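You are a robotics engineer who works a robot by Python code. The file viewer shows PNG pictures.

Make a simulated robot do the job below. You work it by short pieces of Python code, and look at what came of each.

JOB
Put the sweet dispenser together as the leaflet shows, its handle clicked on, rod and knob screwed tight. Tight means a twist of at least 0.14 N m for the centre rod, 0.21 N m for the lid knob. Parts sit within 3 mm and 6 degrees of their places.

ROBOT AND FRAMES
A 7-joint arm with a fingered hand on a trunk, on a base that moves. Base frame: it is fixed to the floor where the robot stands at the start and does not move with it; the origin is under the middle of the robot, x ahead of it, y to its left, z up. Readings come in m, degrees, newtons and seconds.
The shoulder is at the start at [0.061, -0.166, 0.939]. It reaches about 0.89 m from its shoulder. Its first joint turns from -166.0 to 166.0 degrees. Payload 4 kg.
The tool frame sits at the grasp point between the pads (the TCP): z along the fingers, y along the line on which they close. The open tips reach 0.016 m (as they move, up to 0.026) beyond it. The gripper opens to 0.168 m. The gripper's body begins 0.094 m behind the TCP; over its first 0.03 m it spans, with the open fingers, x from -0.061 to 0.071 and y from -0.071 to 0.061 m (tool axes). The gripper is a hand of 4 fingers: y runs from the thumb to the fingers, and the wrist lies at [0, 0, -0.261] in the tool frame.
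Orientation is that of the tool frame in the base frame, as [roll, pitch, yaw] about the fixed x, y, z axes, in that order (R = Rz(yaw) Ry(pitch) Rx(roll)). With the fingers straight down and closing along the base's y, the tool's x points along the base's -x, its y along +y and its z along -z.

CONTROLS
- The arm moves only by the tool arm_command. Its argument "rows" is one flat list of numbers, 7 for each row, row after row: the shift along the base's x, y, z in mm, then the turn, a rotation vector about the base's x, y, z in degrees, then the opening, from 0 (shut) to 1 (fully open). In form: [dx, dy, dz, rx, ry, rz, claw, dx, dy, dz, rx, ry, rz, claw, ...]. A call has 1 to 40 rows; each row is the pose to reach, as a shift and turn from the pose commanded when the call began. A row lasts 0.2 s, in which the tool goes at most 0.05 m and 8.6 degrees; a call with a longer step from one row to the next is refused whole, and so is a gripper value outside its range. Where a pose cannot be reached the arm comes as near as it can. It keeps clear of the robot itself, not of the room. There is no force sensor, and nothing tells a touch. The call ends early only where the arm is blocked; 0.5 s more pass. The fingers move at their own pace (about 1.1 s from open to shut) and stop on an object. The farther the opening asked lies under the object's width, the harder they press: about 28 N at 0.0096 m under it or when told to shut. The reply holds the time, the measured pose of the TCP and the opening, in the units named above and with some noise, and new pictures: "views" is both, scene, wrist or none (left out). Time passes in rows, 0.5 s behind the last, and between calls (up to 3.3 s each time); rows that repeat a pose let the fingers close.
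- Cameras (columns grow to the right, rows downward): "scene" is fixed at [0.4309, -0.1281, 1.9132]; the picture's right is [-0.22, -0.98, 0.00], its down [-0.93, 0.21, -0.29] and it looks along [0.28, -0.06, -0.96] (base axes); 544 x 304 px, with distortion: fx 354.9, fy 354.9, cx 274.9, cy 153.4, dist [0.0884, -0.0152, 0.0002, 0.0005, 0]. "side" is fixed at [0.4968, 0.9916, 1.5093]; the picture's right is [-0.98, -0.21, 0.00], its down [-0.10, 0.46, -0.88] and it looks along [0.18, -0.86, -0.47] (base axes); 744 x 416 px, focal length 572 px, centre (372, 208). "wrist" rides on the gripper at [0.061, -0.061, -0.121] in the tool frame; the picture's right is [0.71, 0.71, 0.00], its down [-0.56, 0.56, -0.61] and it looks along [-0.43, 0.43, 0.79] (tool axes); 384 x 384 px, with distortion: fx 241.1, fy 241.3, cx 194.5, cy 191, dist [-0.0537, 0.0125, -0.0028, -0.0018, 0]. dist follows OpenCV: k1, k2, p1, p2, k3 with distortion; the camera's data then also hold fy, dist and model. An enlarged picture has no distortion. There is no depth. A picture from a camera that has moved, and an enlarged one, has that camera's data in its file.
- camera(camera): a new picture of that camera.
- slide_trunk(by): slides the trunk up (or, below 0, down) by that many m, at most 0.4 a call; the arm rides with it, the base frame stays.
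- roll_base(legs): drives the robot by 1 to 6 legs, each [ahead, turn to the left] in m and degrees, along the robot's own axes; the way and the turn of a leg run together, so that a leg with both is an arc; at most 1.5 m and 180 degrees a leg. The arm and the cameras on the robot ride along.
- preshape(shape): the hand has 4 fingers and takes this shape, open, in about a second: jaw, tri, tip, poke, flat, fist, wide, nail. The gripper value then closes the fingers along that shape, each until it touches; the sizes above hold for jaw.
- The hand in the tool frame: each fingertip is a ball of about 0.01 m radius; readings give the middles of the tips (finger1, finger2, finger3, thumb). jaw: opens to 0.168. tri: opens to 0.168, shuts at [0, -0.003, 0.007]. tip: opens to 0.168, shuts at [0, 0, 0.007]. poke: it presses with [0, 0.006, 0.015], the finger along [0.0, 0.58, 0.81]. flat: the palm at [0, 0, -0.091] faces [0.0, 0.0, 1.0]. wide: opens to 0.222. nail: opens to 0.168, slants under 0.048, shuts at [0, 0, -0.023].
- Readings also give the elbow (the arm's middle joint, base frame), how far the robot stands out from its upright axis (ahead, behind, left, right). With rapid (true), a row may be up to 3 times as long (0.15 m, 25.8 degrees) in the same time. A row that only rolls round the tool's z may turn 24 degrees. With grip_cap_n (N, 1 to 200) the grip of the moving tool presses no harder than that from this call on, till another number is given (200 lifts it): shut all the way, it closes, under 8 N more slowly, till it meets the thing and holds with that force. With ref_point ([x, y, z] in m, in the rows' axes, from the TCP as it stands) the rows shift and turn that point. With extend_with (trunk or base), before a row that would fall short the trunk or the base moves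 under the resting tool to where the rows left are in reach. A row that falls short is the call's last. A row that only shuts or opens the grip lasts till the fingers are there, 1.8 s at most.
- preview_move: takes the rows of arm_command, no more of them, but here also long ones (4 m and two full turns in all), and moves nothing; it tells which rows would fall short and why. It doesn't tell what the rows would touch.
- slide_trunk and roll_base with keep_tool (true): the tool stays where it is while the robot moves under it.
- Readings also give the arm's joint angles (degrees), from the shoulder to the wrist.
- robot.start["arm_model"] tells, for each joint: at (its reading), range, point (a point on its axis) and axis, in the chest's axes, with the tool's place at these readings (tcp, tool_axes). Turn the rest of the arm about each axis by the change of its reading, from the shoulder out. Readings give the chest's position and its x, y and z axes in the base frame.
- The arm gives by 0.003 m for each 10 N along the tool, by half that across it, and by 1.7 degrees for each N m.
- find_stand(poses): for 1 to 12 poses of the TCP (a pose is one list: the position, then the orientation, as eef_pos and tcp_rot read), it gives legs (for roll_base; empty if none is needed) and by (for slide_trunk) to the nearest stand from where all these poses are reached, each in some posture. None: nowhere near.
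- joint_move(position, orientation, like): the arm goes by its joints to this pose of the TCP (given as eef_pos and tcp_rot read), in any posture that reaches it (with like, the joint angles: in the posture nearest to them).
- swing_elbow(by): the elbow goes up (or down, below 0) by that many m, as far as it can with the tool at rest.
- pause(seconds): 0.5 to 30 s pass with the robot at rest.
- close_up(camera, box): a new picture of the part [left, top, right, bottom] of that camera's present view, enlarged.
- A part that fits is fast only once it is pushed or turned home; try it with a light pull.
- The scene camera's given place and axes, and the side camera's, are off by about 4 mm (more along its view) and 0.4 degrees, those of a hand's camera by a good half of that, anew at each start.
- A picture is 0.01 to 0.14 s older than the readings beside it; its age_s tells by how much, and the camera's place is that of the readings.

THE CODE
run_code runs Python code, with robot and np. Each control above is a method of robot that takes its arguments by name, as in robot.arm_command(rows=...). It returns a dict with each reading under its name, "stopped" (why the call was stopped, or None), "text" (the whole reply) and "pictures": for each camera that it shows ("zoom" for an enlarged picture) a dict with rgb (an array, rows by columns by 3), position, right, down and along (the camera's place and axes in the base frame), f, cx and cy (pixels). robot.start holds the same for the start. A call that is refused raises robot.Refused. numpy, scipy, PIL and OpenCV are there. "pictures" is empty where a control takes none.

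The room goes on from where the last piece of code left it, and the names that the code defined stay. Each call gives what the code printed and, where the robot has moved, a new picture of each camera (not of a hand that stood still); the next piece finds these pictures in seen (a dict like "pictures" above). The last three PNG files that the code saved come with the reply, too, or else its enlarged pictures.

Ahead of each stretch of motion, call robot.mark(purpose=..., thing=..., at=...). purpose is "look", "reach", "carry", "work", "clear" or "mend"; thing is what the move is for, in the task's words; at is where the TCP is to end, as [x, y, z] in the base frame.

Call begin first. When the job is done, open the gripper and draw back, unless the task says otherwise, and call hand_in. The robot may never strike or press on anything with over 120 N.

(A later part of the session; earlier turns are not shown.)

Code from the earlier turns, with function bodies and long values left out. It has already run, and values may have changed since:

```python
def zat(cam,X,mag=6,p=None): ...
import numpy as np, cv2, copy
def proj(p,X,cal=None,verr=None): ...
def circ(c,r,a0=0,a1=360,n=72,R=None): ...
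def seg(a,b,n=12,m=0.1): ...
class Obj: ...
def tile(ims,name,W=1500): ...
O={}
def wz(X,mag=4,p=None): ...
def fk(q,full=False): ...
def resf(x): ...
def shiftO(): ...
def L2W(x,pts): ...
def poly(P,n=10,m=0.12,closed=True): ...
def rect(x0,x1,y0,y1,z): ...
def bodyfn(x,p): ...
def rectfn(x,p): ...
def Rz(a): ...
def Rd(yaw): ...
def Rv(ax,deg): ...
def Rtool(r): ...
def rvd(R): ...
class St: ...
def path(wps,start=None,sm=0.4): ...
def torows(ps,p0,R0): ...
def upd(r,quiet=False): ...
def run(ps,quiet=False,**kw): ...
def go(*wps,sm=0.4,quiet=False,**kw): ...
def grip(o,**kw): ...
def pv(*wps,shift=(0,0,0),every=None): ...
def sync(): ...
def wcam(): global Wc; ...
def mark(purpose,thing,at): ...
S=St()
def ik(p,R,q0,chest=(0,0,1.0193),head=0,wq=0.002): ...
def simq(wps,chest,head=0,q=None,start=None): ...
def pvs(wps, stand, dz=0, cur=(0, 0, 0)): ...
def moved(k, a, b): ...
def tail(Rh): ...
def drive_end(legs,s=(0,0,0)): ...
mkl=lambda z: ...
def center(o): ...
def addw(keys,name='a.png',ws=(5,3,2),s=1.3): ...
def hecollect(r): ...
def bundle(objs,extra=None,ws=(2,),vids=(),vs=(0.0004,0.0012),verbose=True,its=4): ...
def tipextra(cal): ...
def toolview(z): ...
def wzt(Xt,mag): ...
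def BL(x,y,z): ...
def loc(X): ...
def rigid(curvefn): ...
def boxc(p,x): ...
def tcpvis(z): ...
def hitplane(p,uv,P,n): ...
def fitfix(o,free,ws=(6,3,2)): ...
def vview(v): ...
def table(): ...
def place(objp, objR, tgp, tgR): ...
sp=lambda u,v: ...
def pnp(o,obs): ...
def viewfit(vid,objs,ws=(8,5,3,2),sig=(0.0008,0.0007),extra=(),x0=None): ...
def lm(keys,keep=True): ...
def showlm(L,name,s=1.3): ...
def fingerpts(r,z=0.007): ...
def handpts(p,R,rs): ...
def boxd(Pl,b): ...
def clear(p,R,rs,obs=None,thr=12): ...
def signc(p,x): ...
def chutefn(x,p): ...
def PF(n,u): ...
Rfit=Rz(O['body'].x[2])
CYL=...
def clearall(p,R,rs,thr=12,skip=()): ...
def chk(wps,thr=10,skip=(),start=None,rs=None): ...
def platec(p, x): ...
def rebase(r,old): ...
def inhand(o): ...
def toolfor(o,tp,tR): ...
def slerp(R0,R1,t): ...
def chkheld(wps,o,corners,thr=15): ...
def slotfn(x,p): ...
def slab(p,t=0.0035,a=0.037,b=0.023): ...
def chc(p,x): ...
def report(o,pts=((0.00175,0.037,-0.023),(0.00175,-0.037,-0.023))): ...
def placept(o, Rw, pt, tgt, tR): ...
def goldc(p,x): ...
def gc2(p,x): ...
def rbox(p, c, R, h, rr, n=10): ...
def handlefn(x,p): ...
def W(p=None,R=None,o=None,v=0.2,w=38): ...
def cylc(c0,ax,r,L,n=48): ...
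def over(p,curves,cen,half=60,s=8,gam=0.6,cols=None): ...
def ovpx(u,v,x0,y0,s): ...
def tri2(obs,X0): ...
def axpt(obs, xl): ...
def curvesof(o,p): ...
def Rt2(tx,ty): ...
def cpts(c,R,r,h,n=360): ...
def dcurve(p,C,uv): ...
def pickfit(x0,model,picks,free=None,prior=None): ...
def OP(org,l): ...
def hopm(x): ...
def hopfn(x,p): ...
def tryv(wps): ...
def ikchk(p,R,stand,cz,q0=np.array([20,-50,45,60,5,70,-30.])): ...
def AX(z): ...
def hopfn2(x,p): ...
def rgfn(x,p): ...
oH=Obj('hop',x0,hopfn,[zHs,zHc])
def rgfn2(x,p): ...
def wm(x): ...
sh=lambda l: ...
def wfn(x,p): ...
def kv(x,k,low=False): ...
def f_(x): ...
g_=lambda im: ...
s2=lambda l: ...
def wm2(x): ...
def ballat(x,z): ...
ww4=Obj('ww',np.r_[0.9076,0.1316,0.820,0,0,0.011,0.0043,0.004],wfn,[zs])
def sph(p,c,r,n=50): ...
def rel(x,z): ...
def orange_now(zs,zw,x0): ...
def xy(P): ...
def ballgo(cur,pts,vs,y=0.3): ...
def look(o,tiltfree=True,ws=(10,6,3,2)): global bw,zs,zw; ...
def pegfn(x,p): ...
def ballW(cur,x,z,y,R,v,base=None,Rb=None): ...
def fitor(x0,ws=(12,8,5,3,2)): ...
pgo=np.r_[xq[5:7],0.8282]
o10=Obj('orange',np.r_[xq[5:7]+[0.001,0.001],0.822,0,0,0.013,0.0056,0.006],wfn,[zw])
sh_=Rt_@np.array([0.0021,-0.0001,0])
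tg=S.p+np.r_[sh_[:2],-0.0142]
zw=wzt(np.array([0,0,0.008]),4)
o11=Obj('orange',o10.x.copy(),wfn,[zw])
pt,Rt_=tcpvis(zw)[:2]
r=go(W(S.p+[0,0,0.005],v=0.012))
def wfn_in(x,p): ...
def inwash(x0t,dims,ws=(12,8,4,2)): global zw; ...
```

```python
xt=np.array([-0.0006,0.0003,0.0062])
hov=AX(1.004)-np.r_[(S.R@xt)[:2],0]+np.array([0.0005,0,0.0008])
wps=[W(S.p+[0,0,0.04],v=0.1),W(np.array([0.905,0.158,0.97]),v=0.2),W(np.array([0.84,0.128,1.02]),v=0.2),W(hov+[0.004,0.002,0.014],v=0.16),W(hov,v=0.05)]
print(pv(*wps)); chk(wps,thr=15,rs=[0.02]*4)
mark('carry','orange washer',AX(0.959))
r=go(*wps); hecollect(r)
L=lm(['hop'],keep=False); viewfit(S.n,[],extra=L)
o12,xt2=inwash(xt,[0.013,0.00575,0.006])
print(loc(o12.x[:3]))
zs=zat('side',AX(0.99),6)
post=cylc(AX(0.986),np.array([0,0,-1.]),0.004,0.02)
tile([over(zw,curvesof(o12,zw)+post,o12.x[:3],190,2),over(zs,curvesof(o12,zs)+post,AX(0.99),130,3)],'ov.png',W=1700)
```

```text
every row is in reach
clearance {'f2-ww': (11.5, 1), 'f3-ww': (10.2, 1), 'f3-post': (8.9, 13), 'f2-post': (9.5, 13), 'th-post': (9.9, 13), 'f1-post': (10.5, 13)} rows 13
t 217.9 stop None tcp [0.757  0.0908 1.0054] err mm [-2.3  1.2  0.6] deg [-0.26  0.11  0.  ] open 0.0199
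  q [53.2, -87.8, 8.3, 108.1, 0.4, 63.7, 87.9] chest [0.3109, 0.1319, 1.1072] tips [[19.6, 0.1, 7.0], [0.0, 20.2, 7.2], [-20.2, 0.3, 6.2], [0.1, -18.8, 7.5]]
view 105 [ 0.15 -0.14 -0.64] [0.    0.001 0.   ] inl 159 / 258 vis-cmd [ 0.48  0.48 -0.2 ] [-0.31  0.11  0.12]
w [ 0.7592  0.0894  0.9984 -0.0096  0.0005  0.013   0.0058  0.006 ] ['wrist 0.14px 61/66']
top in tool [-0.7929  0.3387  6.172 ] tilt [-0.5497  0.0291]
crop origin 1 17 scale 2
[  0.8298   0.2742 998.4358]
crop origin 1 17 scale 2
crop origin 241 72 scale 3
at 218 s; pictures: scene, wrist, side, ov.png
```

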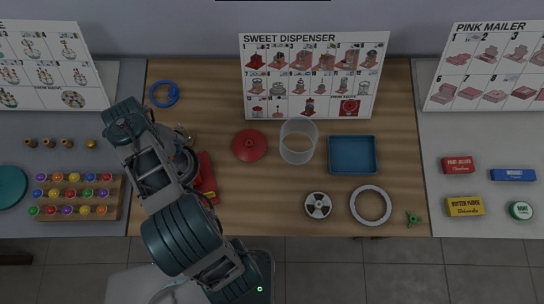

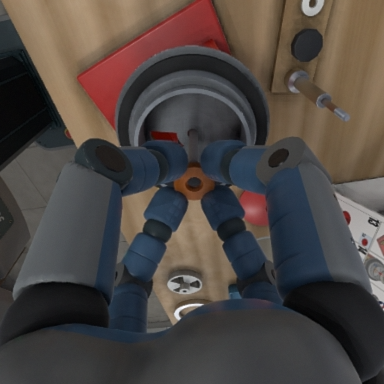

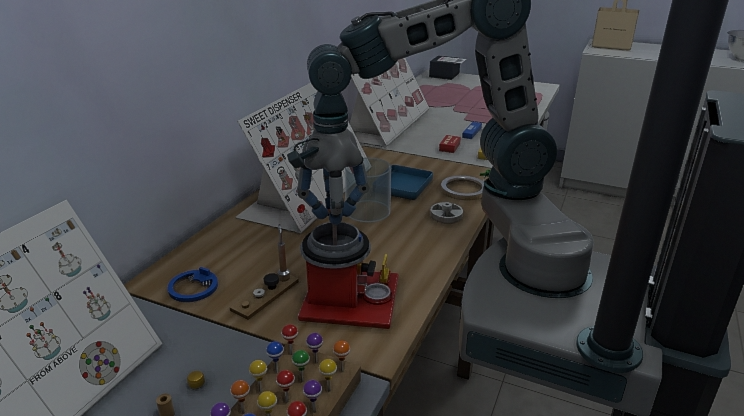

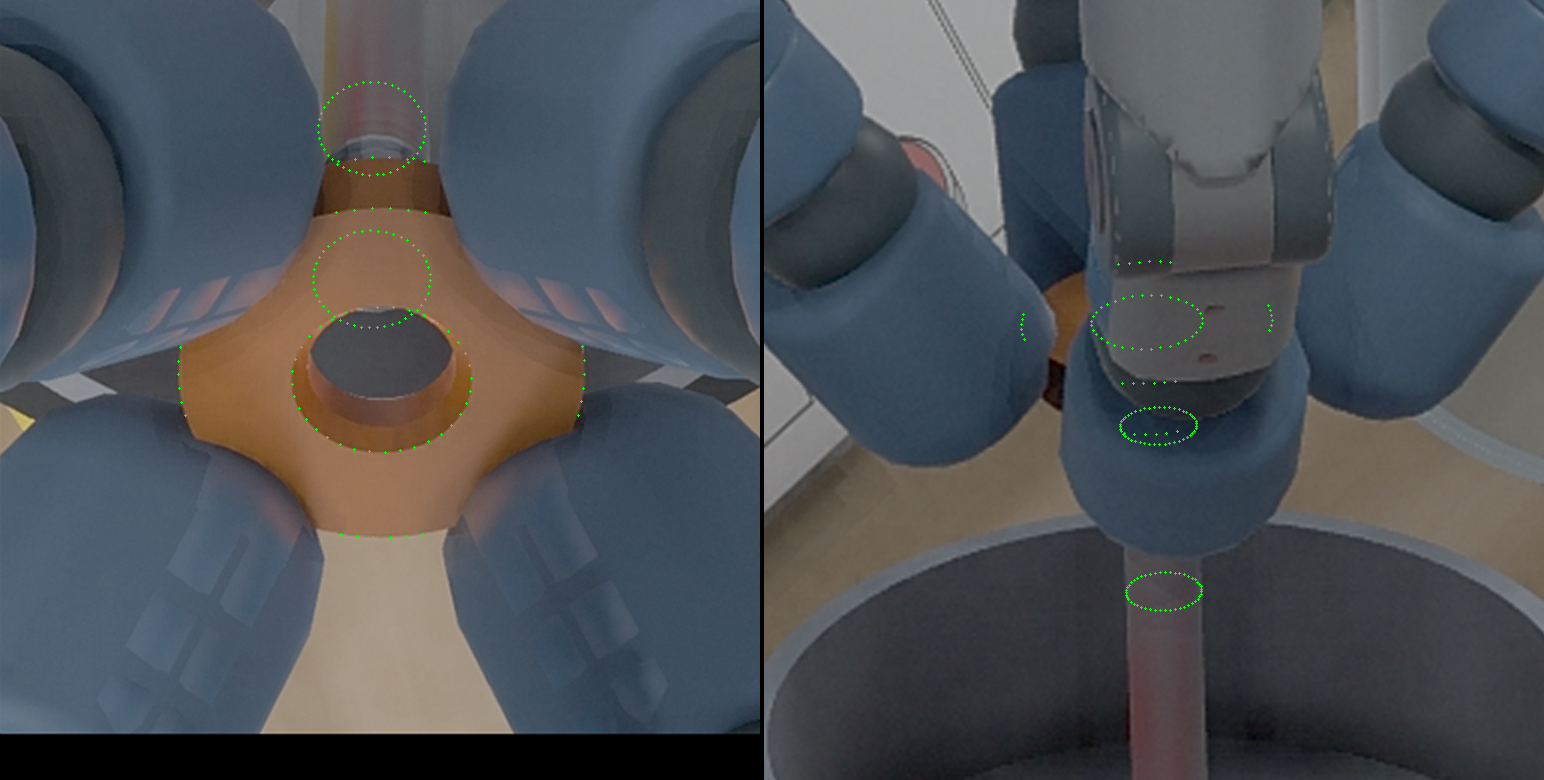

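```python
d=Rfit@np.array([-0.0007,-0.0002,0])
tg=S.p+d; tg[2]=0.9595
mark('carry','orange washer',tg)
r=go(W(S.p+d+[0,0,-0.004],v=0.02),W(S.p+d+[0,0,-0.017],v=0.025),W(tg,v=0.05),sm=0.2); hecollect(r)
zw=wzt(np.array([0,0,0.008]),3)
zs=zat('side',AX(0.96),6)
Xw=np.array([0.574,-0.303,0.82]); zws=zat('side',Xw); zwc=zat('scene',Xw)
tile([over(zw,[],AX(0.953),190,2),over(zs,[],AX(0.96),190,2)],'ov.png',W=1700)
tile([over(zws,[],Xw,130,3),over(zwc,[],Xw,100,4)],'ov2.png',W=1700)
```

```text
t 219.8 stop None tcp [0.7572 0.0887 0.9588] err mm [-1.4 -0.6 -0.7] deg [-0.26  0.11  0.  ] open 0.0199
  q [54.6, -89.3, 12.6, 111.6, 0.3, 55.9, 88.1] chest [0.3095, 0.1322, 1.1031] tips [[19.6, 0.1, 7.0], [0.0, 20.2, 7.2], [-20.2, 0.3, 6.2], [0.1, -18.8, 7.5]]
crop origin 8 3 scale 2
crop origin 181 12 scale 2
crop origin 241 74 scale 3
crop origin 161 69 scale 4
at 220 s; pictures: scene, wrist, side, ov.png, ov2.png
```

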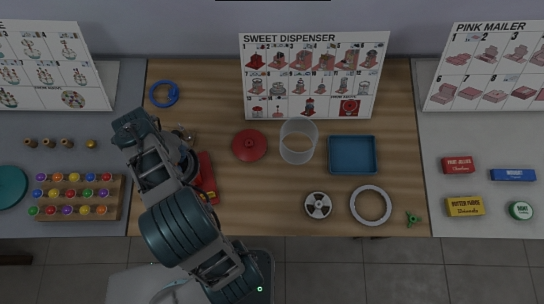

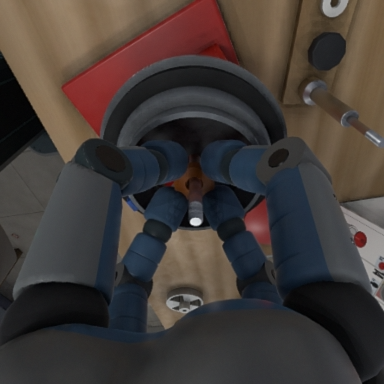

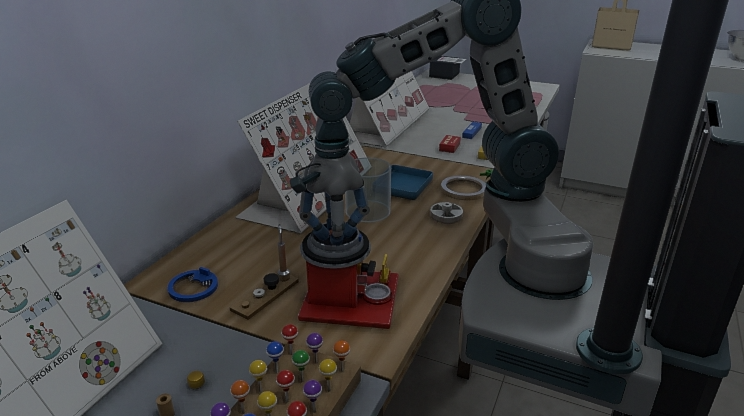

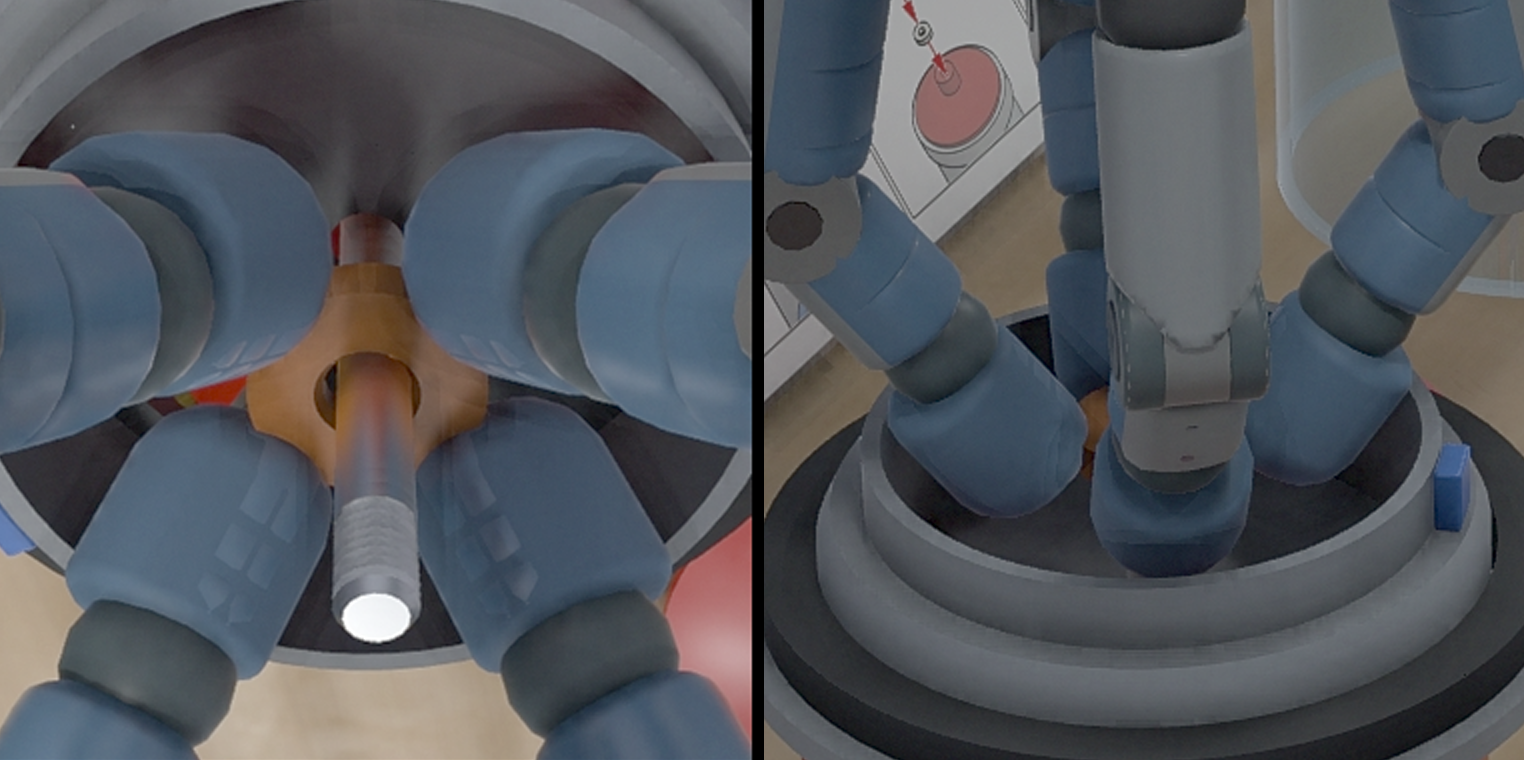

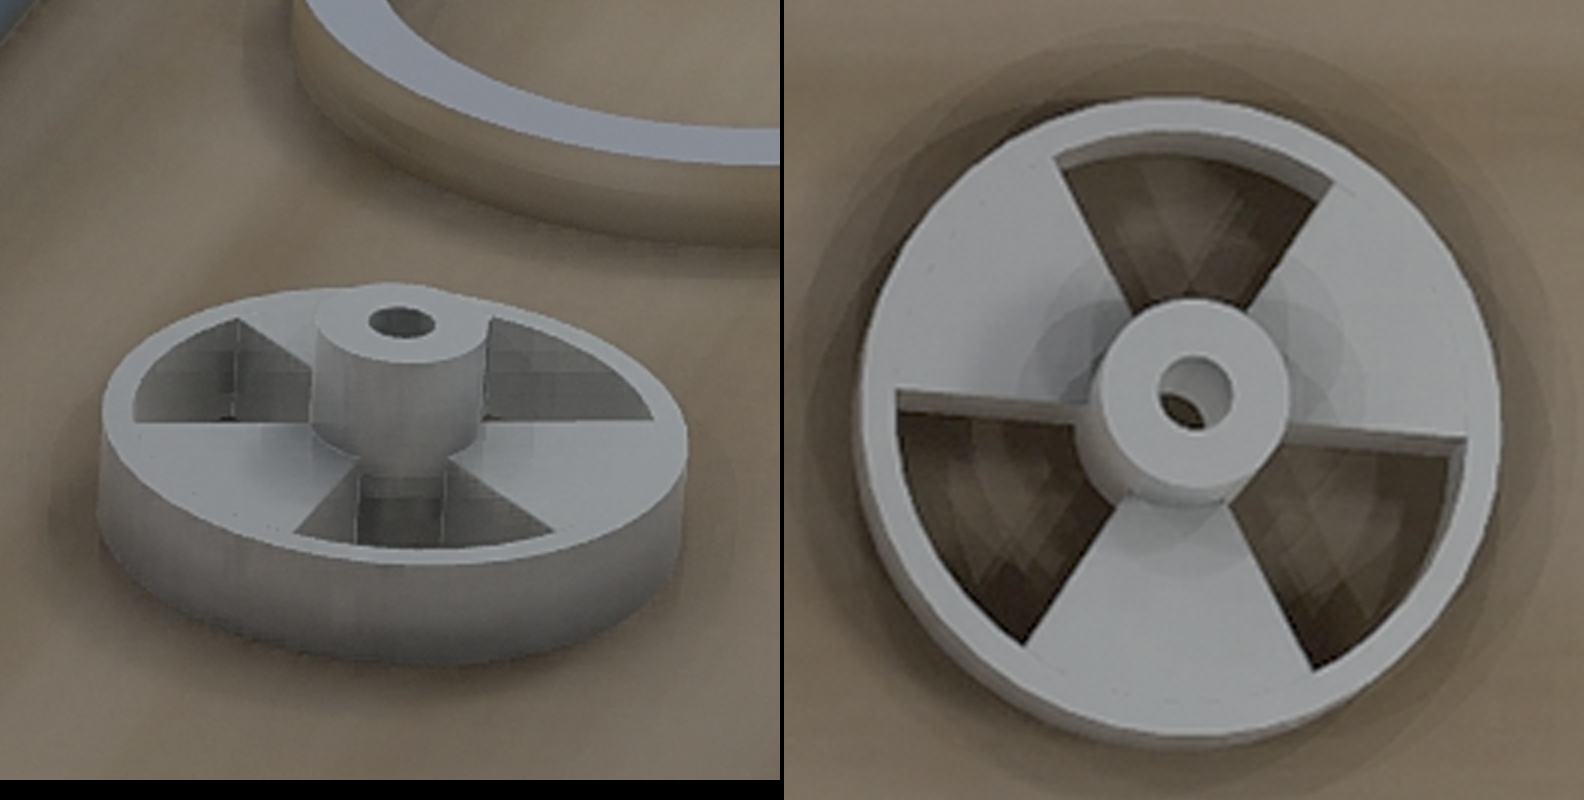

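```python
def whfn(x,p):
    # x: cx,cy,hubtop,rhub,rhole,ztop,rout,rin,ang,thick
    c=x[:3]; t=np.array([x[0],x[1],x[5]]); az=np.degrees(np.arctan2(*(np.array(p['position'])-c)[[1,0]]))
    L=[circ(c,x[3],n=36),circ(c,x[4],n=20),circ(t,x[6],az-150,az+150,70)]
    for k in range(3):
        a=np.degrees(x[8])+120*k
        L.append(circ(t,x[7],a-26,a+26,10))
        for s in (-30,30):
            u=np.array([np.cos(np.radians(a+s)),np.sin(np.radians(a+s)),0]); L.append(seg(t+u*0.018,t+u*x[7],8))
    if p['cam']=='side': L.append(circ(t-[0,0,x[9]],x[6],az-60,az+60,20))
    return L
owh=Obj('wheel',np.array([0.574,-0.303,0.831,0.012,0.0047,0.8152,0.041,0.0365,np.radians(-16.5),0.016]),whfn,[zws,zwc]); owh.fit(ws=(8,5,3,2)); owh.rep(); print(owh.x*1000,np.degrees(owh.x[8]))
tile([over(zws,curvesof(owh,zws),Xw,130,3),over(zwc,curvesof(owh,zwc),Xw,100,4)],'ov2.png',W=1700)
sc=robot.camera(camera='scene')['pictures']['scene']; sc['cam']='scene'
# leaflet plane
LA=np.array([0.908,-0.135,0.803]); LB=np.array([1.052,-0.166,1.063]); lv=(LB-LA)/np.linalg.norm(LB-LA); lu=np.array([-0.215,-0.977,0]); lu/=np.linalg.norm(lu)
def leaf(u0,v0,w,h,ppm=9,cams=('scene',),n=4):
    C=LA+lu*(u0+w/2)/1000+lv*(v0+h/2)/1000
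    uu,vv=np.meshgrid(u0+np.arange(int(w*ppm))/ppm,v0+h-np.arange(int(h*ppm))/ppm)
    P=LA+lu*uu[...,None]/1000+lv*vv[...,None]/1000
    acc=0
    for i in range(n):
        z=zat('scene',C,6); U=np.asarray(proj(z,P.reshape(-1,3))).reshape(*uu.shape,2).astype(np.float32)
        acc=acc+cv2.remap(z['rgb'],U[...,0],U[...,1],cv2.INTER_CUBIC).astype(float)
    a=acc/n; a=np.clip((a-a.min())/(np.percentile(a,99)-a.min()),0,1)**0.9
    return (a*255).astype(np.uint8)
tile([leaf(68,85,66,95),leaf(270,2,100,90)],'leaf.png',W=1700)
```

```text
wheel [ 0.5737 -0.3028  0.8312  0.0121  0.0046  0.8151  0.0413  0.0369 -0.2998  0.0159] ['side 0.10px 204/224', 'scene 0.12px 202/204']
[ 573.6756 -302.8276  831.1635   12.0684    4.6235  815.1332   41.29     36.8737 -299.7575   15.9154] -17.174841040411213
crop origin 241 74 scale 3
crop origin 161 69 scale 4
at 220 s; pictures: ov2.png, leaf.png
```

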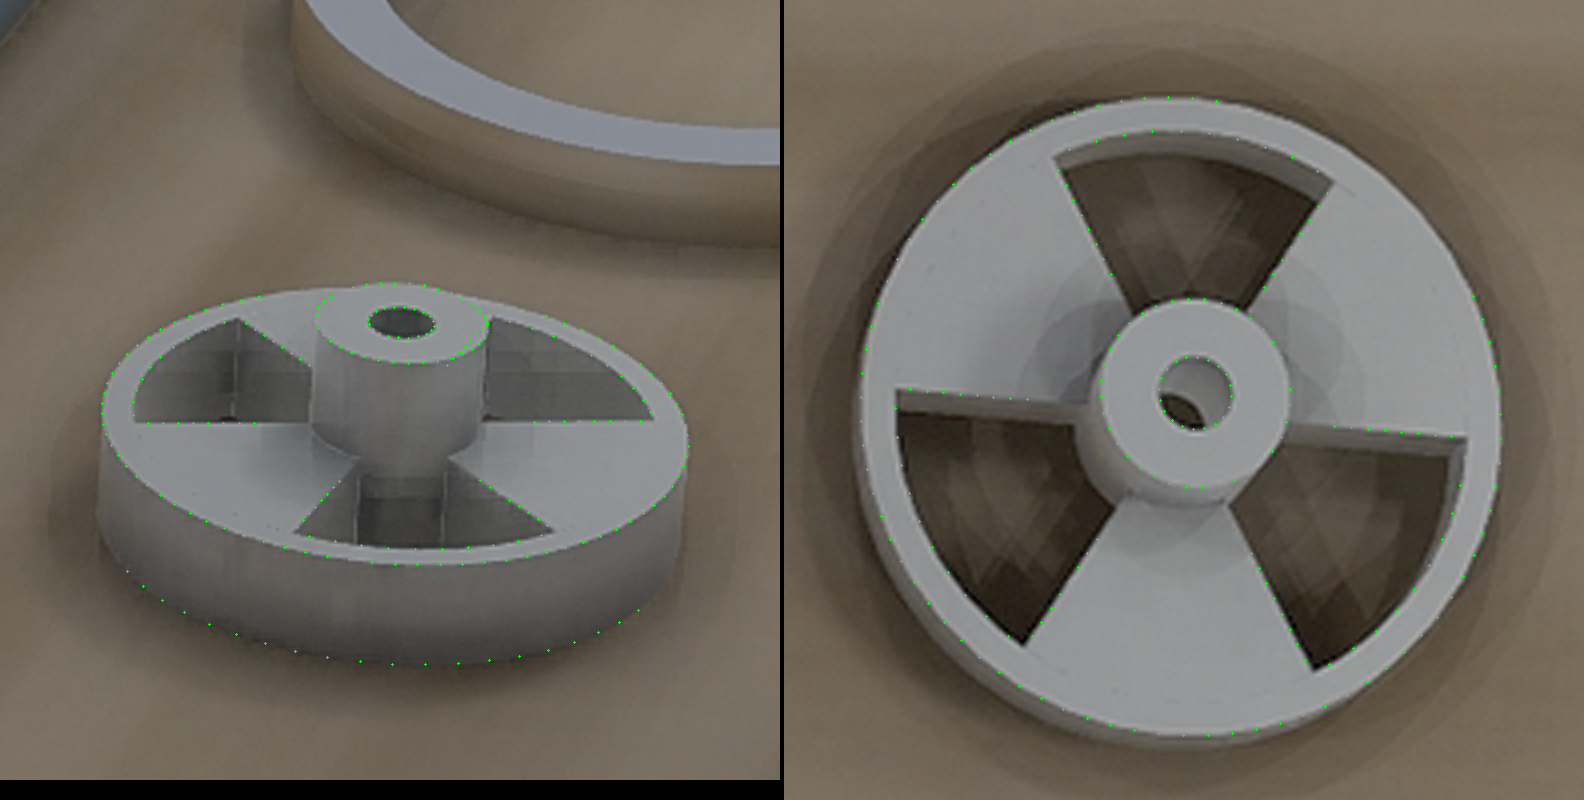

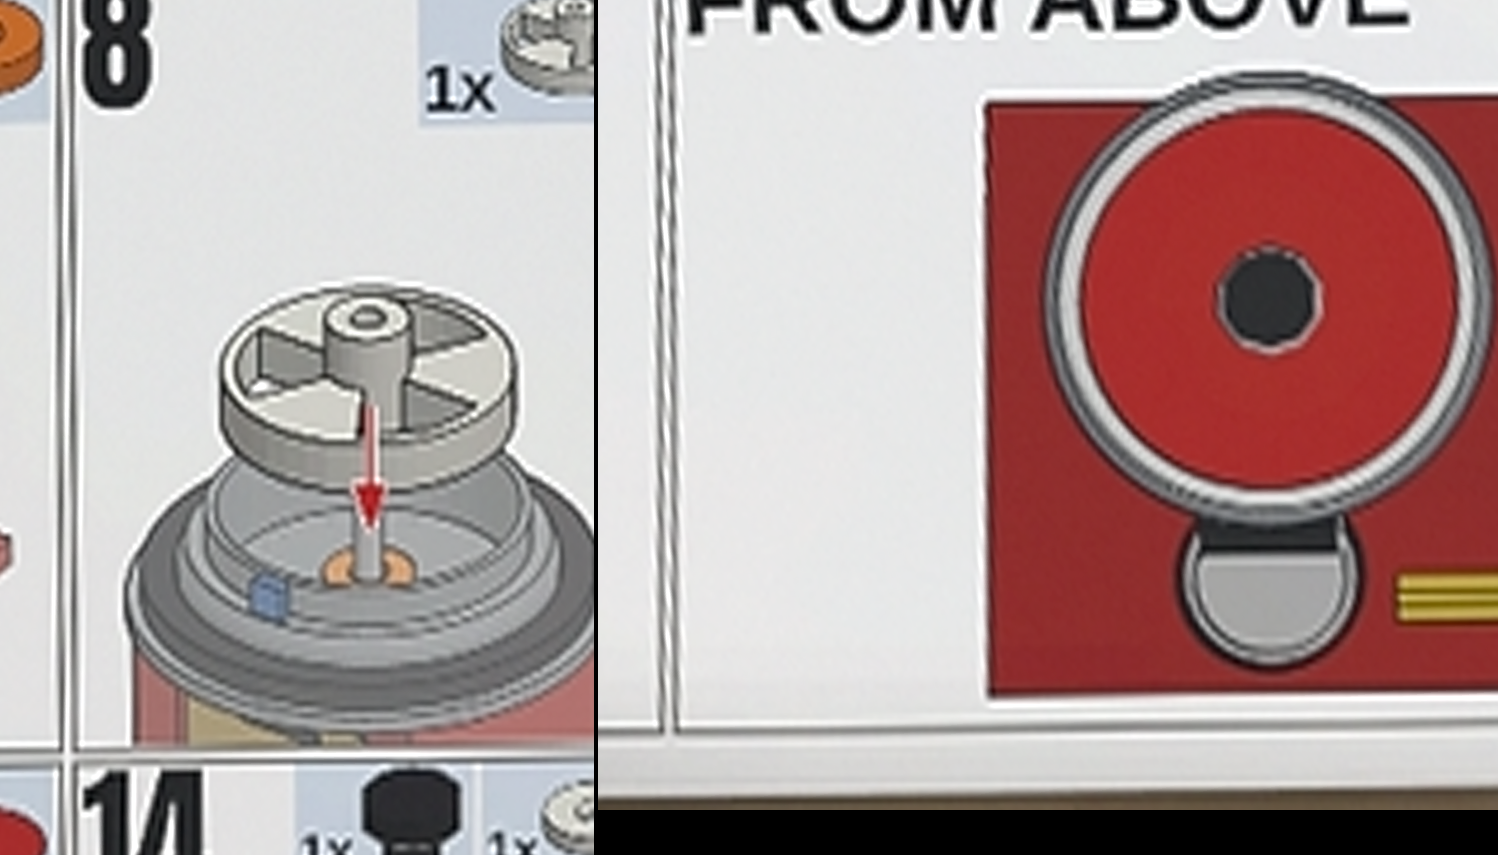

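```python
O['wheel']=owh
tile([leaf(150,125,42,50,ppm=18),leaf(208,115,42,40,ppm=18)],'leaf.png',W=1700)
tile([leaf(270,88,50,60,ppm=15),leaf(140,163,60,20,ppm=14)],'leaf2.png',W=1700)
```

```text
at 220 s; pictures: leaf.png, leaf2.png
```

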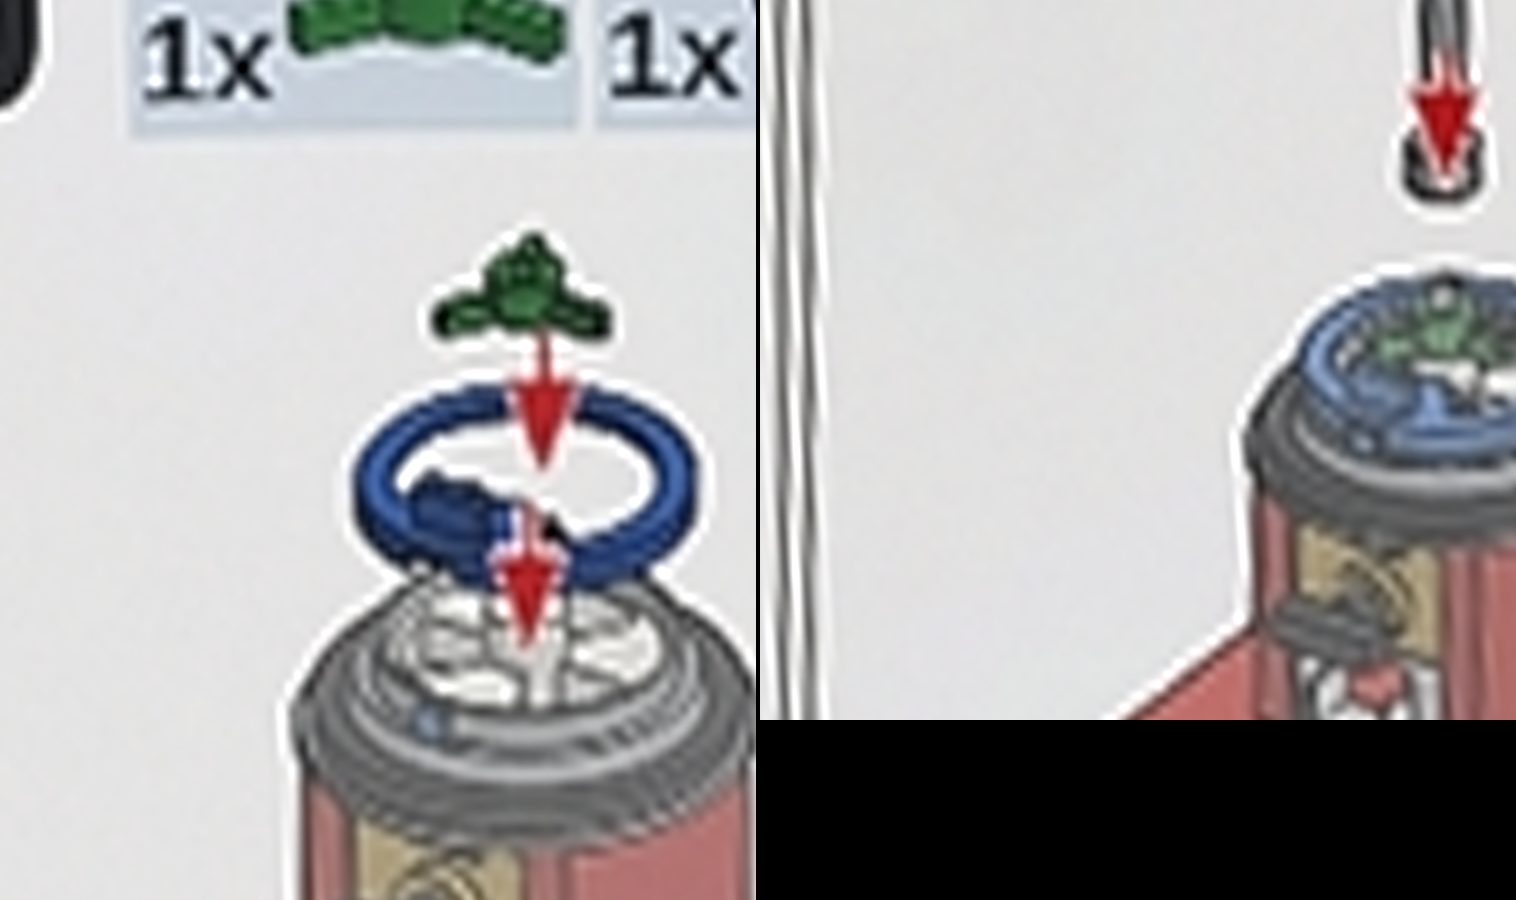

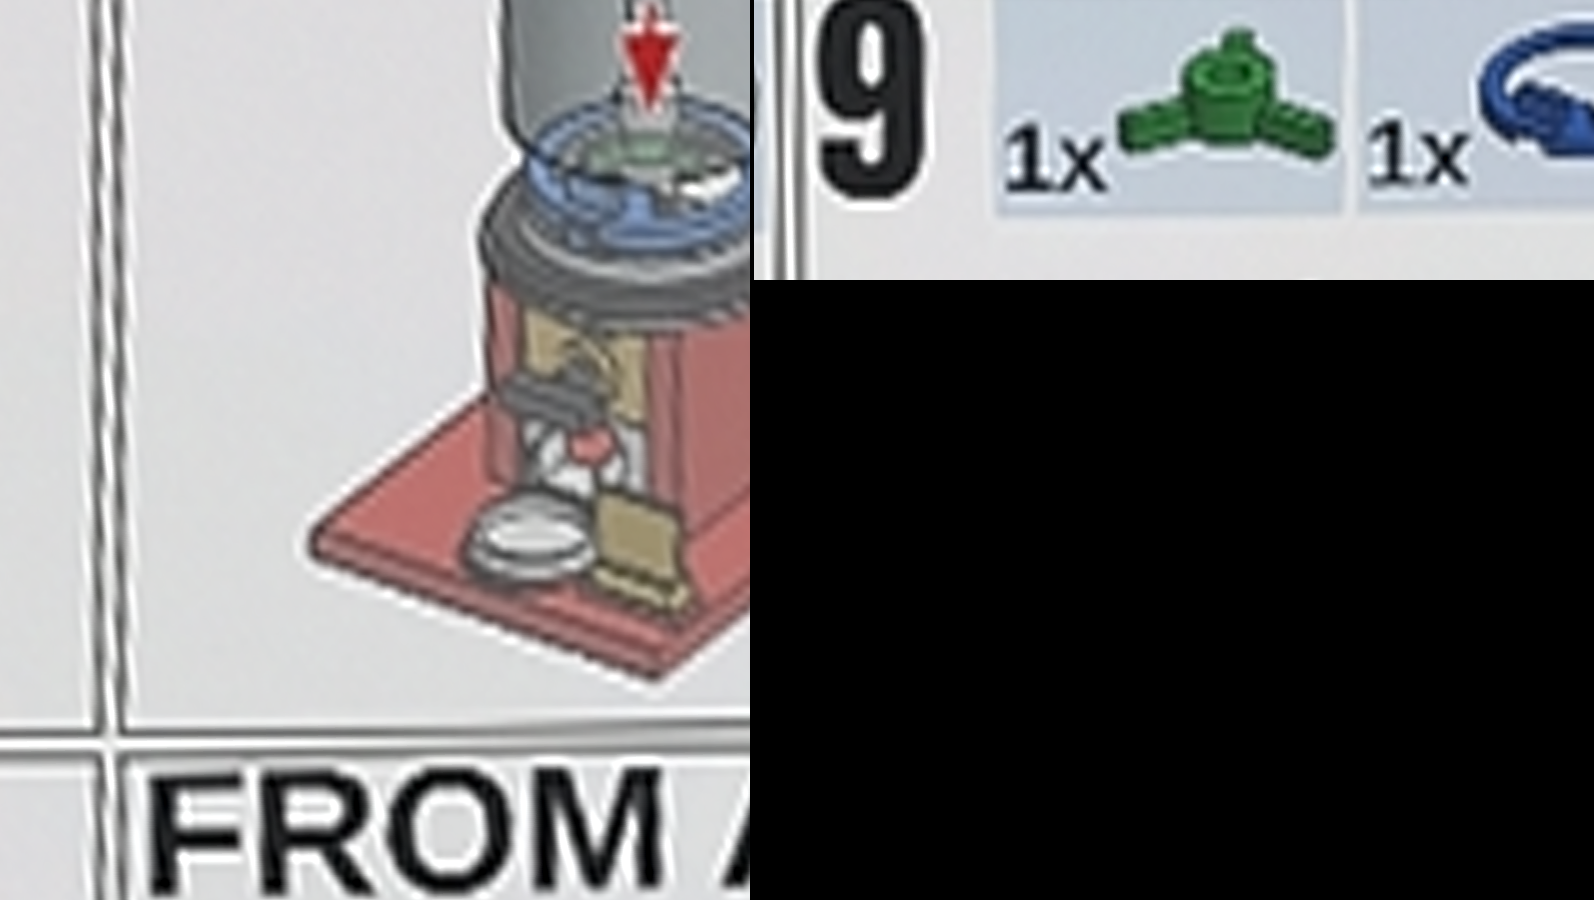

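```python
pgw=np.r_[owh.x[:2],0.8362]; Rw0=Rd(-122.5)
CYL.pop('wheel'); CYL['silver']=(0.541,-0.461,0.063,0.813)
wps=[W(S.p+[0,0,0.03],v=0.12),W(S.p+[-0.002,-0.004,0.06],o=0.034,v=0.15),W(np.array([0.70,-0.04,1.02]),slerp(S.R,Rw0,0.4),v=0.25),W(pgw+[0.015,0.03,0.10],Rw0,o=0.036,v=0.25),W(pgw+[0,0,0.045],v=0.15),W(pgw+[0,0,0.018],v=0.1)]
print(pv(*wps)); chk(wps[1:],thr=12)
mark('clear','orange washer',S.p+[0,0,0.06])
r=grip(0.031,grip_cap_n=10)
mark('reach','wheel',pgw)
r=go(*wps); hecollect(r)
L=lm(['wheel'],keep=False); viewfit(S.n,[],extra=L)
zHs=zat('side',AX(0.94)); zHc=zat('scene',AX(0.94))
tile([over(zHs,[],AX(0.94),190,2),over(zHc,[],AX(0.93),130,3)],'ov.png',W=1700)
```

```text
every row is in reach
clearance {'f1-post': (3.7, 1), 'f1-hopB': (7.4, 1), 'f1-hopC': (-3.6, 1), 'f2-post': (3.7, 1), 'f2-hopB': (7.4, 1), 'f2-hopC': (-3.6, 1), 'f3-post': (3.6, 1), 'f3-hopB': (7.4, 1), 'f3-hopC': (-3.6, 1), 'th-post': (3.5, 1), 'th-hopB': (7.4, 1), 'th-hopC': (-3.6, 1)} rows 16
t 220.8 stop None tcp [0.7572 0.0886 0.9589] err mm [-1.4 -0.7 -0.6] deg [-0.26  0.11  0.  ] open 0.0297
  q [54.7, -89.3, 12.6, 111.7, 0.3, 55.9, 88.0] chest [0.3095, 0.1322, 1.103] tips [[25.0, 0.5, 6.9], [-0.4, 25.7, 7.2], [-25.1, 0.1, 5.2], [0.5, -24.8, 6.9]]
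t 224.7 stop None tcp [ 0.5703 -0.3037  0.8535] err mm [-3.4 -0.9 -0.7] deg [-0.11  0.19 -0.  ] open 0.0334
  q [92.9, -60.1, 28.5, 113.6, 0.3, 37.9, -13.9] chest [0.3112, 0.1319, 1.1047] tips [[27.3, 0.1, 7.5], [0.7, 27.1, 7.1], [-27.4, 0.6, 6.5], [1.0, -27.6, 7.6]]
view 108 [ 0.76  0.76 -0.22] [-0.006  0.006  0.   ] inl 140 / 204 vis-cmd [-1.15 -0.45 -0.88] [-0.11  0.23  0.01]
crop origin 180 12 scale 2
crop origin 138 43 scale 3
at 225 s; pictures: scene, wrist, side, ov.png
```

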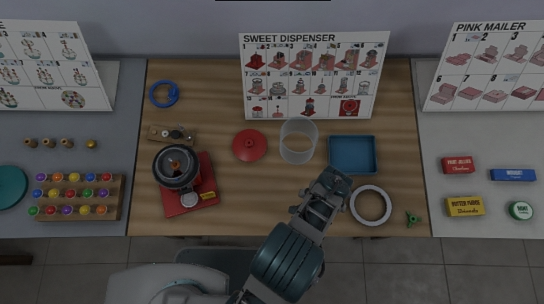

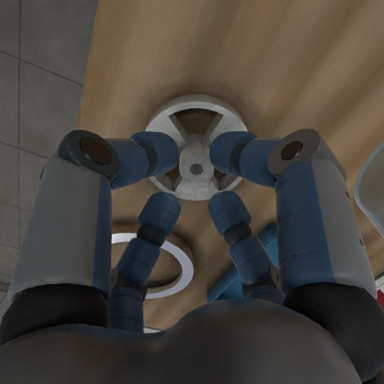

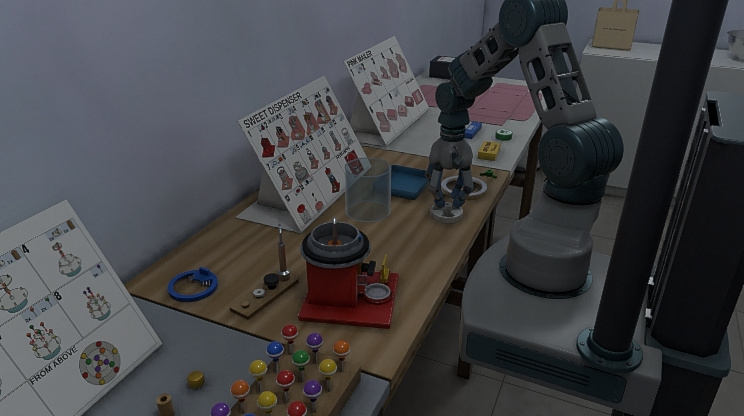

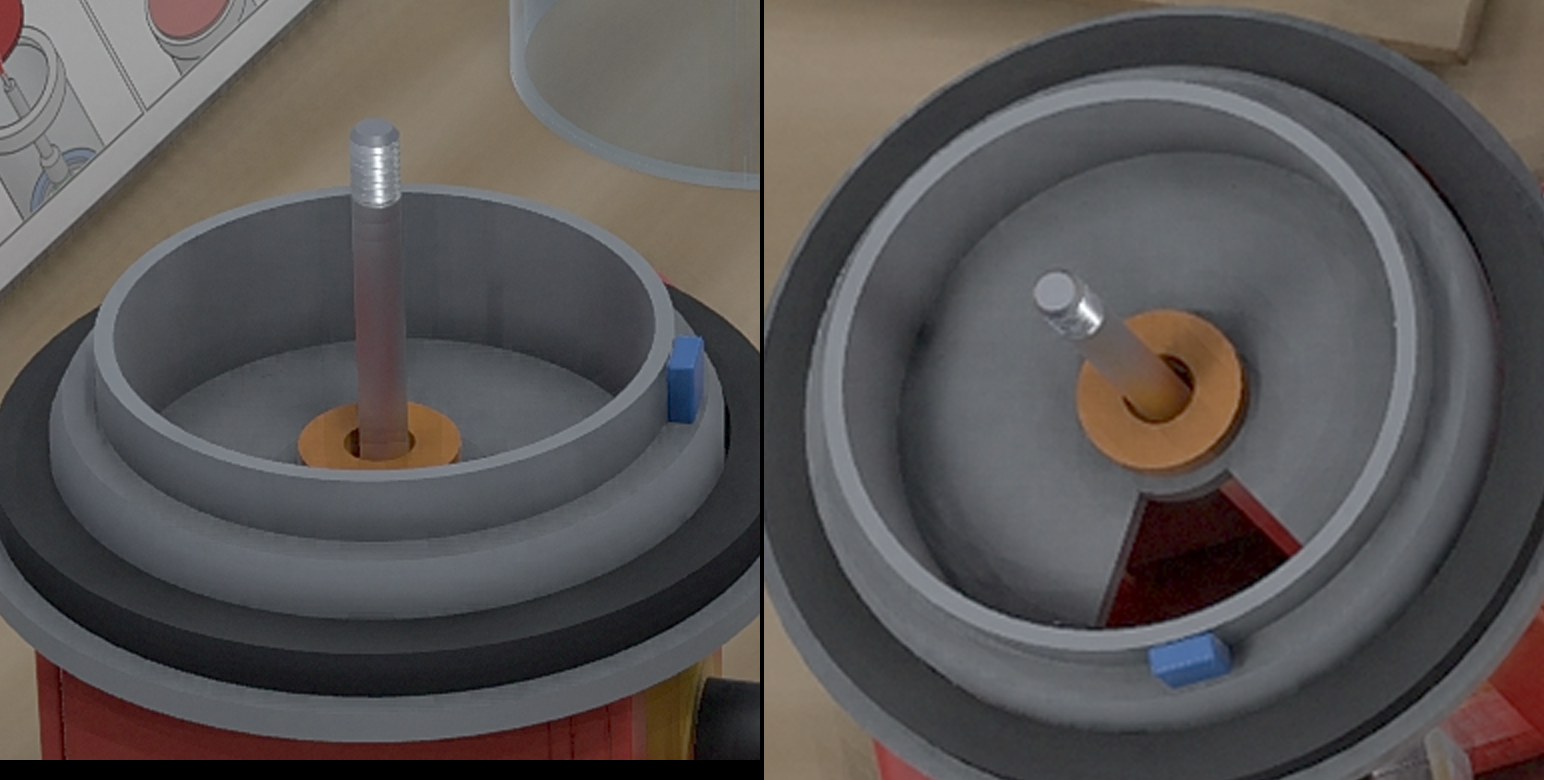

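```python
oH=Obj('hop',oH.x.copy(),hopfn,[zHs,zHc]); fitfix(oH,[0,1,2,3,4],ws=(4,3,2)); O['hop']=oH; print('hopper',loc(oH.x[:3]))
def gplace(x,p):
    c=x[:3]; dv=np.array(p['position'])-c; az=np.degrees(np.arctan2(dv[1],dv[0]))
    return [circ(c,x[3],az-100,az+100,50),circ(c-[0,0,x[4]],x[3],az-55,az+55,30)]
ogp=Obj('gasketP',np.r_[AX(0.930),0.0641,0.0078],gplace,[zHs,zHc]); fitfix(ogp,[0,1,2],ws=(6,4,2)); print('gasket',loc(ogp.x[:3])); O['gasketP']=ogp
Xp,e=tri2([(zHs,ovpx(375,131,180,12,2)),(zHc,ovpx(1056-764,292,138,43,3))],AX(0.986)); print('post top',loc(Xp),e)
Xk_,e=tri2([(zHs,ovpx(686,351,180,12,2)),(zHc,ovpx(1185-764,650,138,43,3))],AX(0.95)+[-0.048,0,0]); print('key',loc(Xk_),e)
Xb=np.array([1.058,0.119,0.81]); zbs=zat('side',Xb); zbc=zat('scene',Xb)
Xr=np.array([0.8809,0.0606,0.875]); zrs=zat('side',Xr,5); zrc=zat('scene',Xr)
zks=zat('side',np.array([0.90,0.11,0.825])); zkc=zat('scene',np.array([0.90,0.11,0.825]))
tg=pgw+np.array([0.0011,0.00045,0.0005])
mark('reach','wheel',tg)
r=go(W(tg,v=0.05))
r=grip(0.012,grip_cap_n=12); hecollect(r)
zw=wzt(np.array([0,0,0.012]),2.4)
tile([over(zw,curvesof(owh,zw),owh.x[:3]-[0,0,0.008],190,2)],'ov.png',W=1700)
```

```text
hop [ 0.7576  0.0893  0.9504 -0.0006 -0.0001  0.0461  0.043   0.0515  0.011   0.0281  0.0681  0.005   0.0045  0.028 ] ['side 0.09px 245/294', 'scene 0.13px 193/258']
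hopper [ -0.7126   0.2705 950.3728]
gasketP [0.7574 0.0886 0.9302 0.0641 0.0078] ['side 0.11px 78/80', 'scene 0.12px 60/80']
gasket [ -1.0074  -0.3998 930.2442]
post top [ -0.1242  -0.0151 985.7372] [-0.2145 -0.0845  0.0889  0.32  ]
key [-49.0561   0.0822 949.7216] [-0.4973 -0.1719  0.1911  0.7419]
t 225.7 stop None tcp [ 0.5732 -0.3022  0.8361] err mm [-1.6  0.2 -0.6] deg [-0.11  0.19 -0.  ] open 0.0334
  q [92.5, -59.8, 31.2, 113.7, 0.2, 35.1, -13.8] chest [0.3113, 0.1318, 1.1047] tips [[27.3, 0.1, 7.5], [0.7, 27.1, 7.1], [-27.4, 0.6, 6.5], [1.0, -27.6, 7.6]]
t 226.6 stop None tcp [ 0.5731 -0.3021  0.8361] err mm [-1.7  0.3 -0.6] deg [-0.11  0.19 -0.  ] open 0.0206
  q [92.6, -59.8, 31.2, 113.8, 0.2, 35.1, -13.8] chest [0.3112, 0.1319, 1.1047] tips [[17.0, 0.4, 6.2], [-0.3, 17.9, 6.1], [-18.4, 0.4, 5.9], [0.0, -18.4, 6.1]]
crop origin 3 2 scale 2
at 227 s; pictures: scene, wrist, side, ov.png
```

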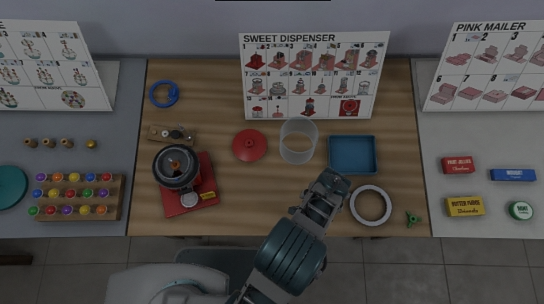

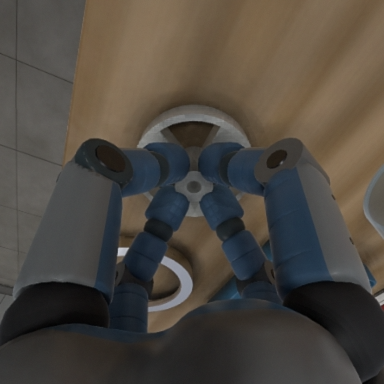

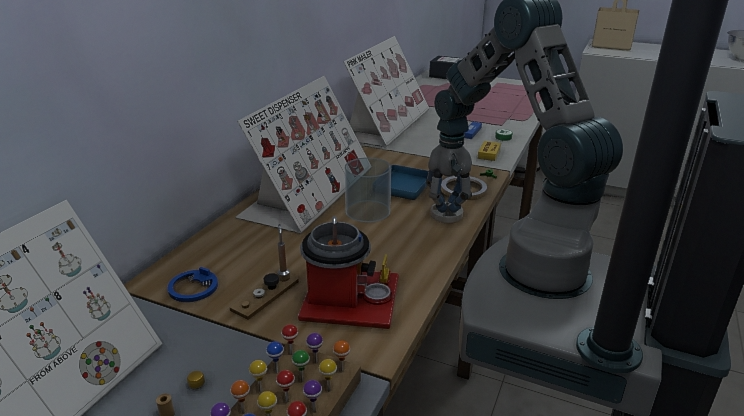

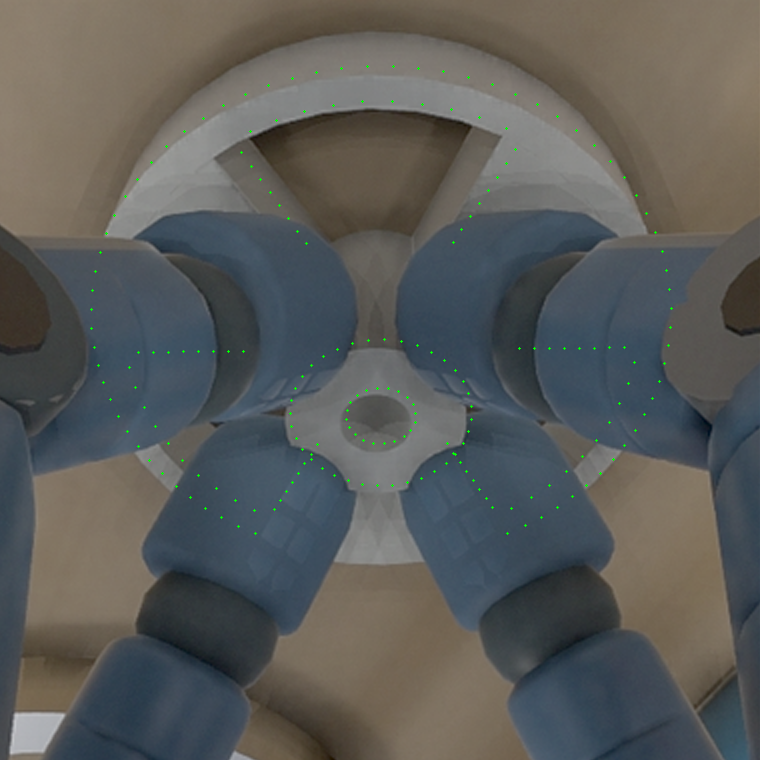

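```python
mark('carry','wheel',AX(0.965))
r=go(W(S.p+[0,0,0.008],v=0.04),W(S.p+[0,0,0.035],v=0.1)); hecollect(r)
def whin(x,p):
    # x: hub top centre(3), tilt(2), pocket angle
    c=x[:3]; R=Rt2(x[3],x[4]); ez=R[:,2]; t=c-ez*0.016; b=c-ez*0.032
    dv=R.T@(np.array(p['position'])-c); az=np.degrees(np.arctan2(dv[1],dv[0]))
    if p['cam']=='side':
        return [circ(b,0.0413,az-75,az+75,40,R=R),circ(t,0.0413,az-85,az+85,40,R=R)]
    a=np.degrees(x[5]); a=a+120*np.round((az-a)/120)
    L=[circ(c,0.00462,n=24,R=R),circ(t,0.0413,az-58,az+58,30,R=R),circ(b,0.0413,az-35,az+35,20,R=R),circ(t,0.0369,a-27,a+27,14,R=R),circ(t,0.0413,az+172,az+188,6,R=R)]
    L+=[circ(c,0.01207,az+k-10,az+k+10,5,R=R) for k in (0,90,180,270)]
    for s in (-30,30):
        u=R@np.array([np.cos(np.radians(a+s)),np.sin(np.radians(a+s)),0]); L.append(seg(t+u*0.027,t+u*0.0369,8))
    return L
zw=wzt(np.array([0,0,0.014]),2.4); zs=zat('side',S.p-[0,0,0.025],6)
pt,Rt_=tcpvis(zw)[:2]
ow2=Obj('wh',np.r_[pt+Rt_@np.array([0,0,0.0048]),0,0,owh.x[8]+0.05],whin,[zw]); fitfix(ow2,[0,1,2,3,4,5],ws=(8,5,3,2))
xtw=Rt_.T@(ow2.x[:3]-pt); print(xtw*1000,np.degrees(ow2.x[3:6]))
tile([over(zw,curvesof(ow2,zw),ow2.x[:3]-[0,0,0.008],190,2),over(zs,curvesof(ow2,zs),ow2.x[:3]-[0,0,0.008],130,3)],'ov.png',W=1700)
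```

```text
t 228.1 stop None tcp [ 0.5727 -0.3027  0.8714] err mm [-2.1 -0.3 -0.3] deg [-0.11  0.19 -0.  ] open 0.0206
  q [92.1, -59.3, 25.6, 113.8, 0.3, 40.6, -13.8] chest [0.3114, 0.1318, 1.1047] tips [[17.0, 0.4, 6.2], [-0.3, 17.9, 6.1], [-18.4, 0.4, 5.9], [0.0, -18.4, 6.1]]
wh [ 0.574  -0.3033  0.8677 -0.0006 -0.0047 -0.2327] ['wrist 0.23px 114/130']
[-1.1784  0.464   3.9137] [ -0.035   -0.2673 -13.3331]
crop origin 0 10 scale 2
crop origin 246 45 scale 3
at 228 s; pictures: scene, wrist, side, ov.png
```

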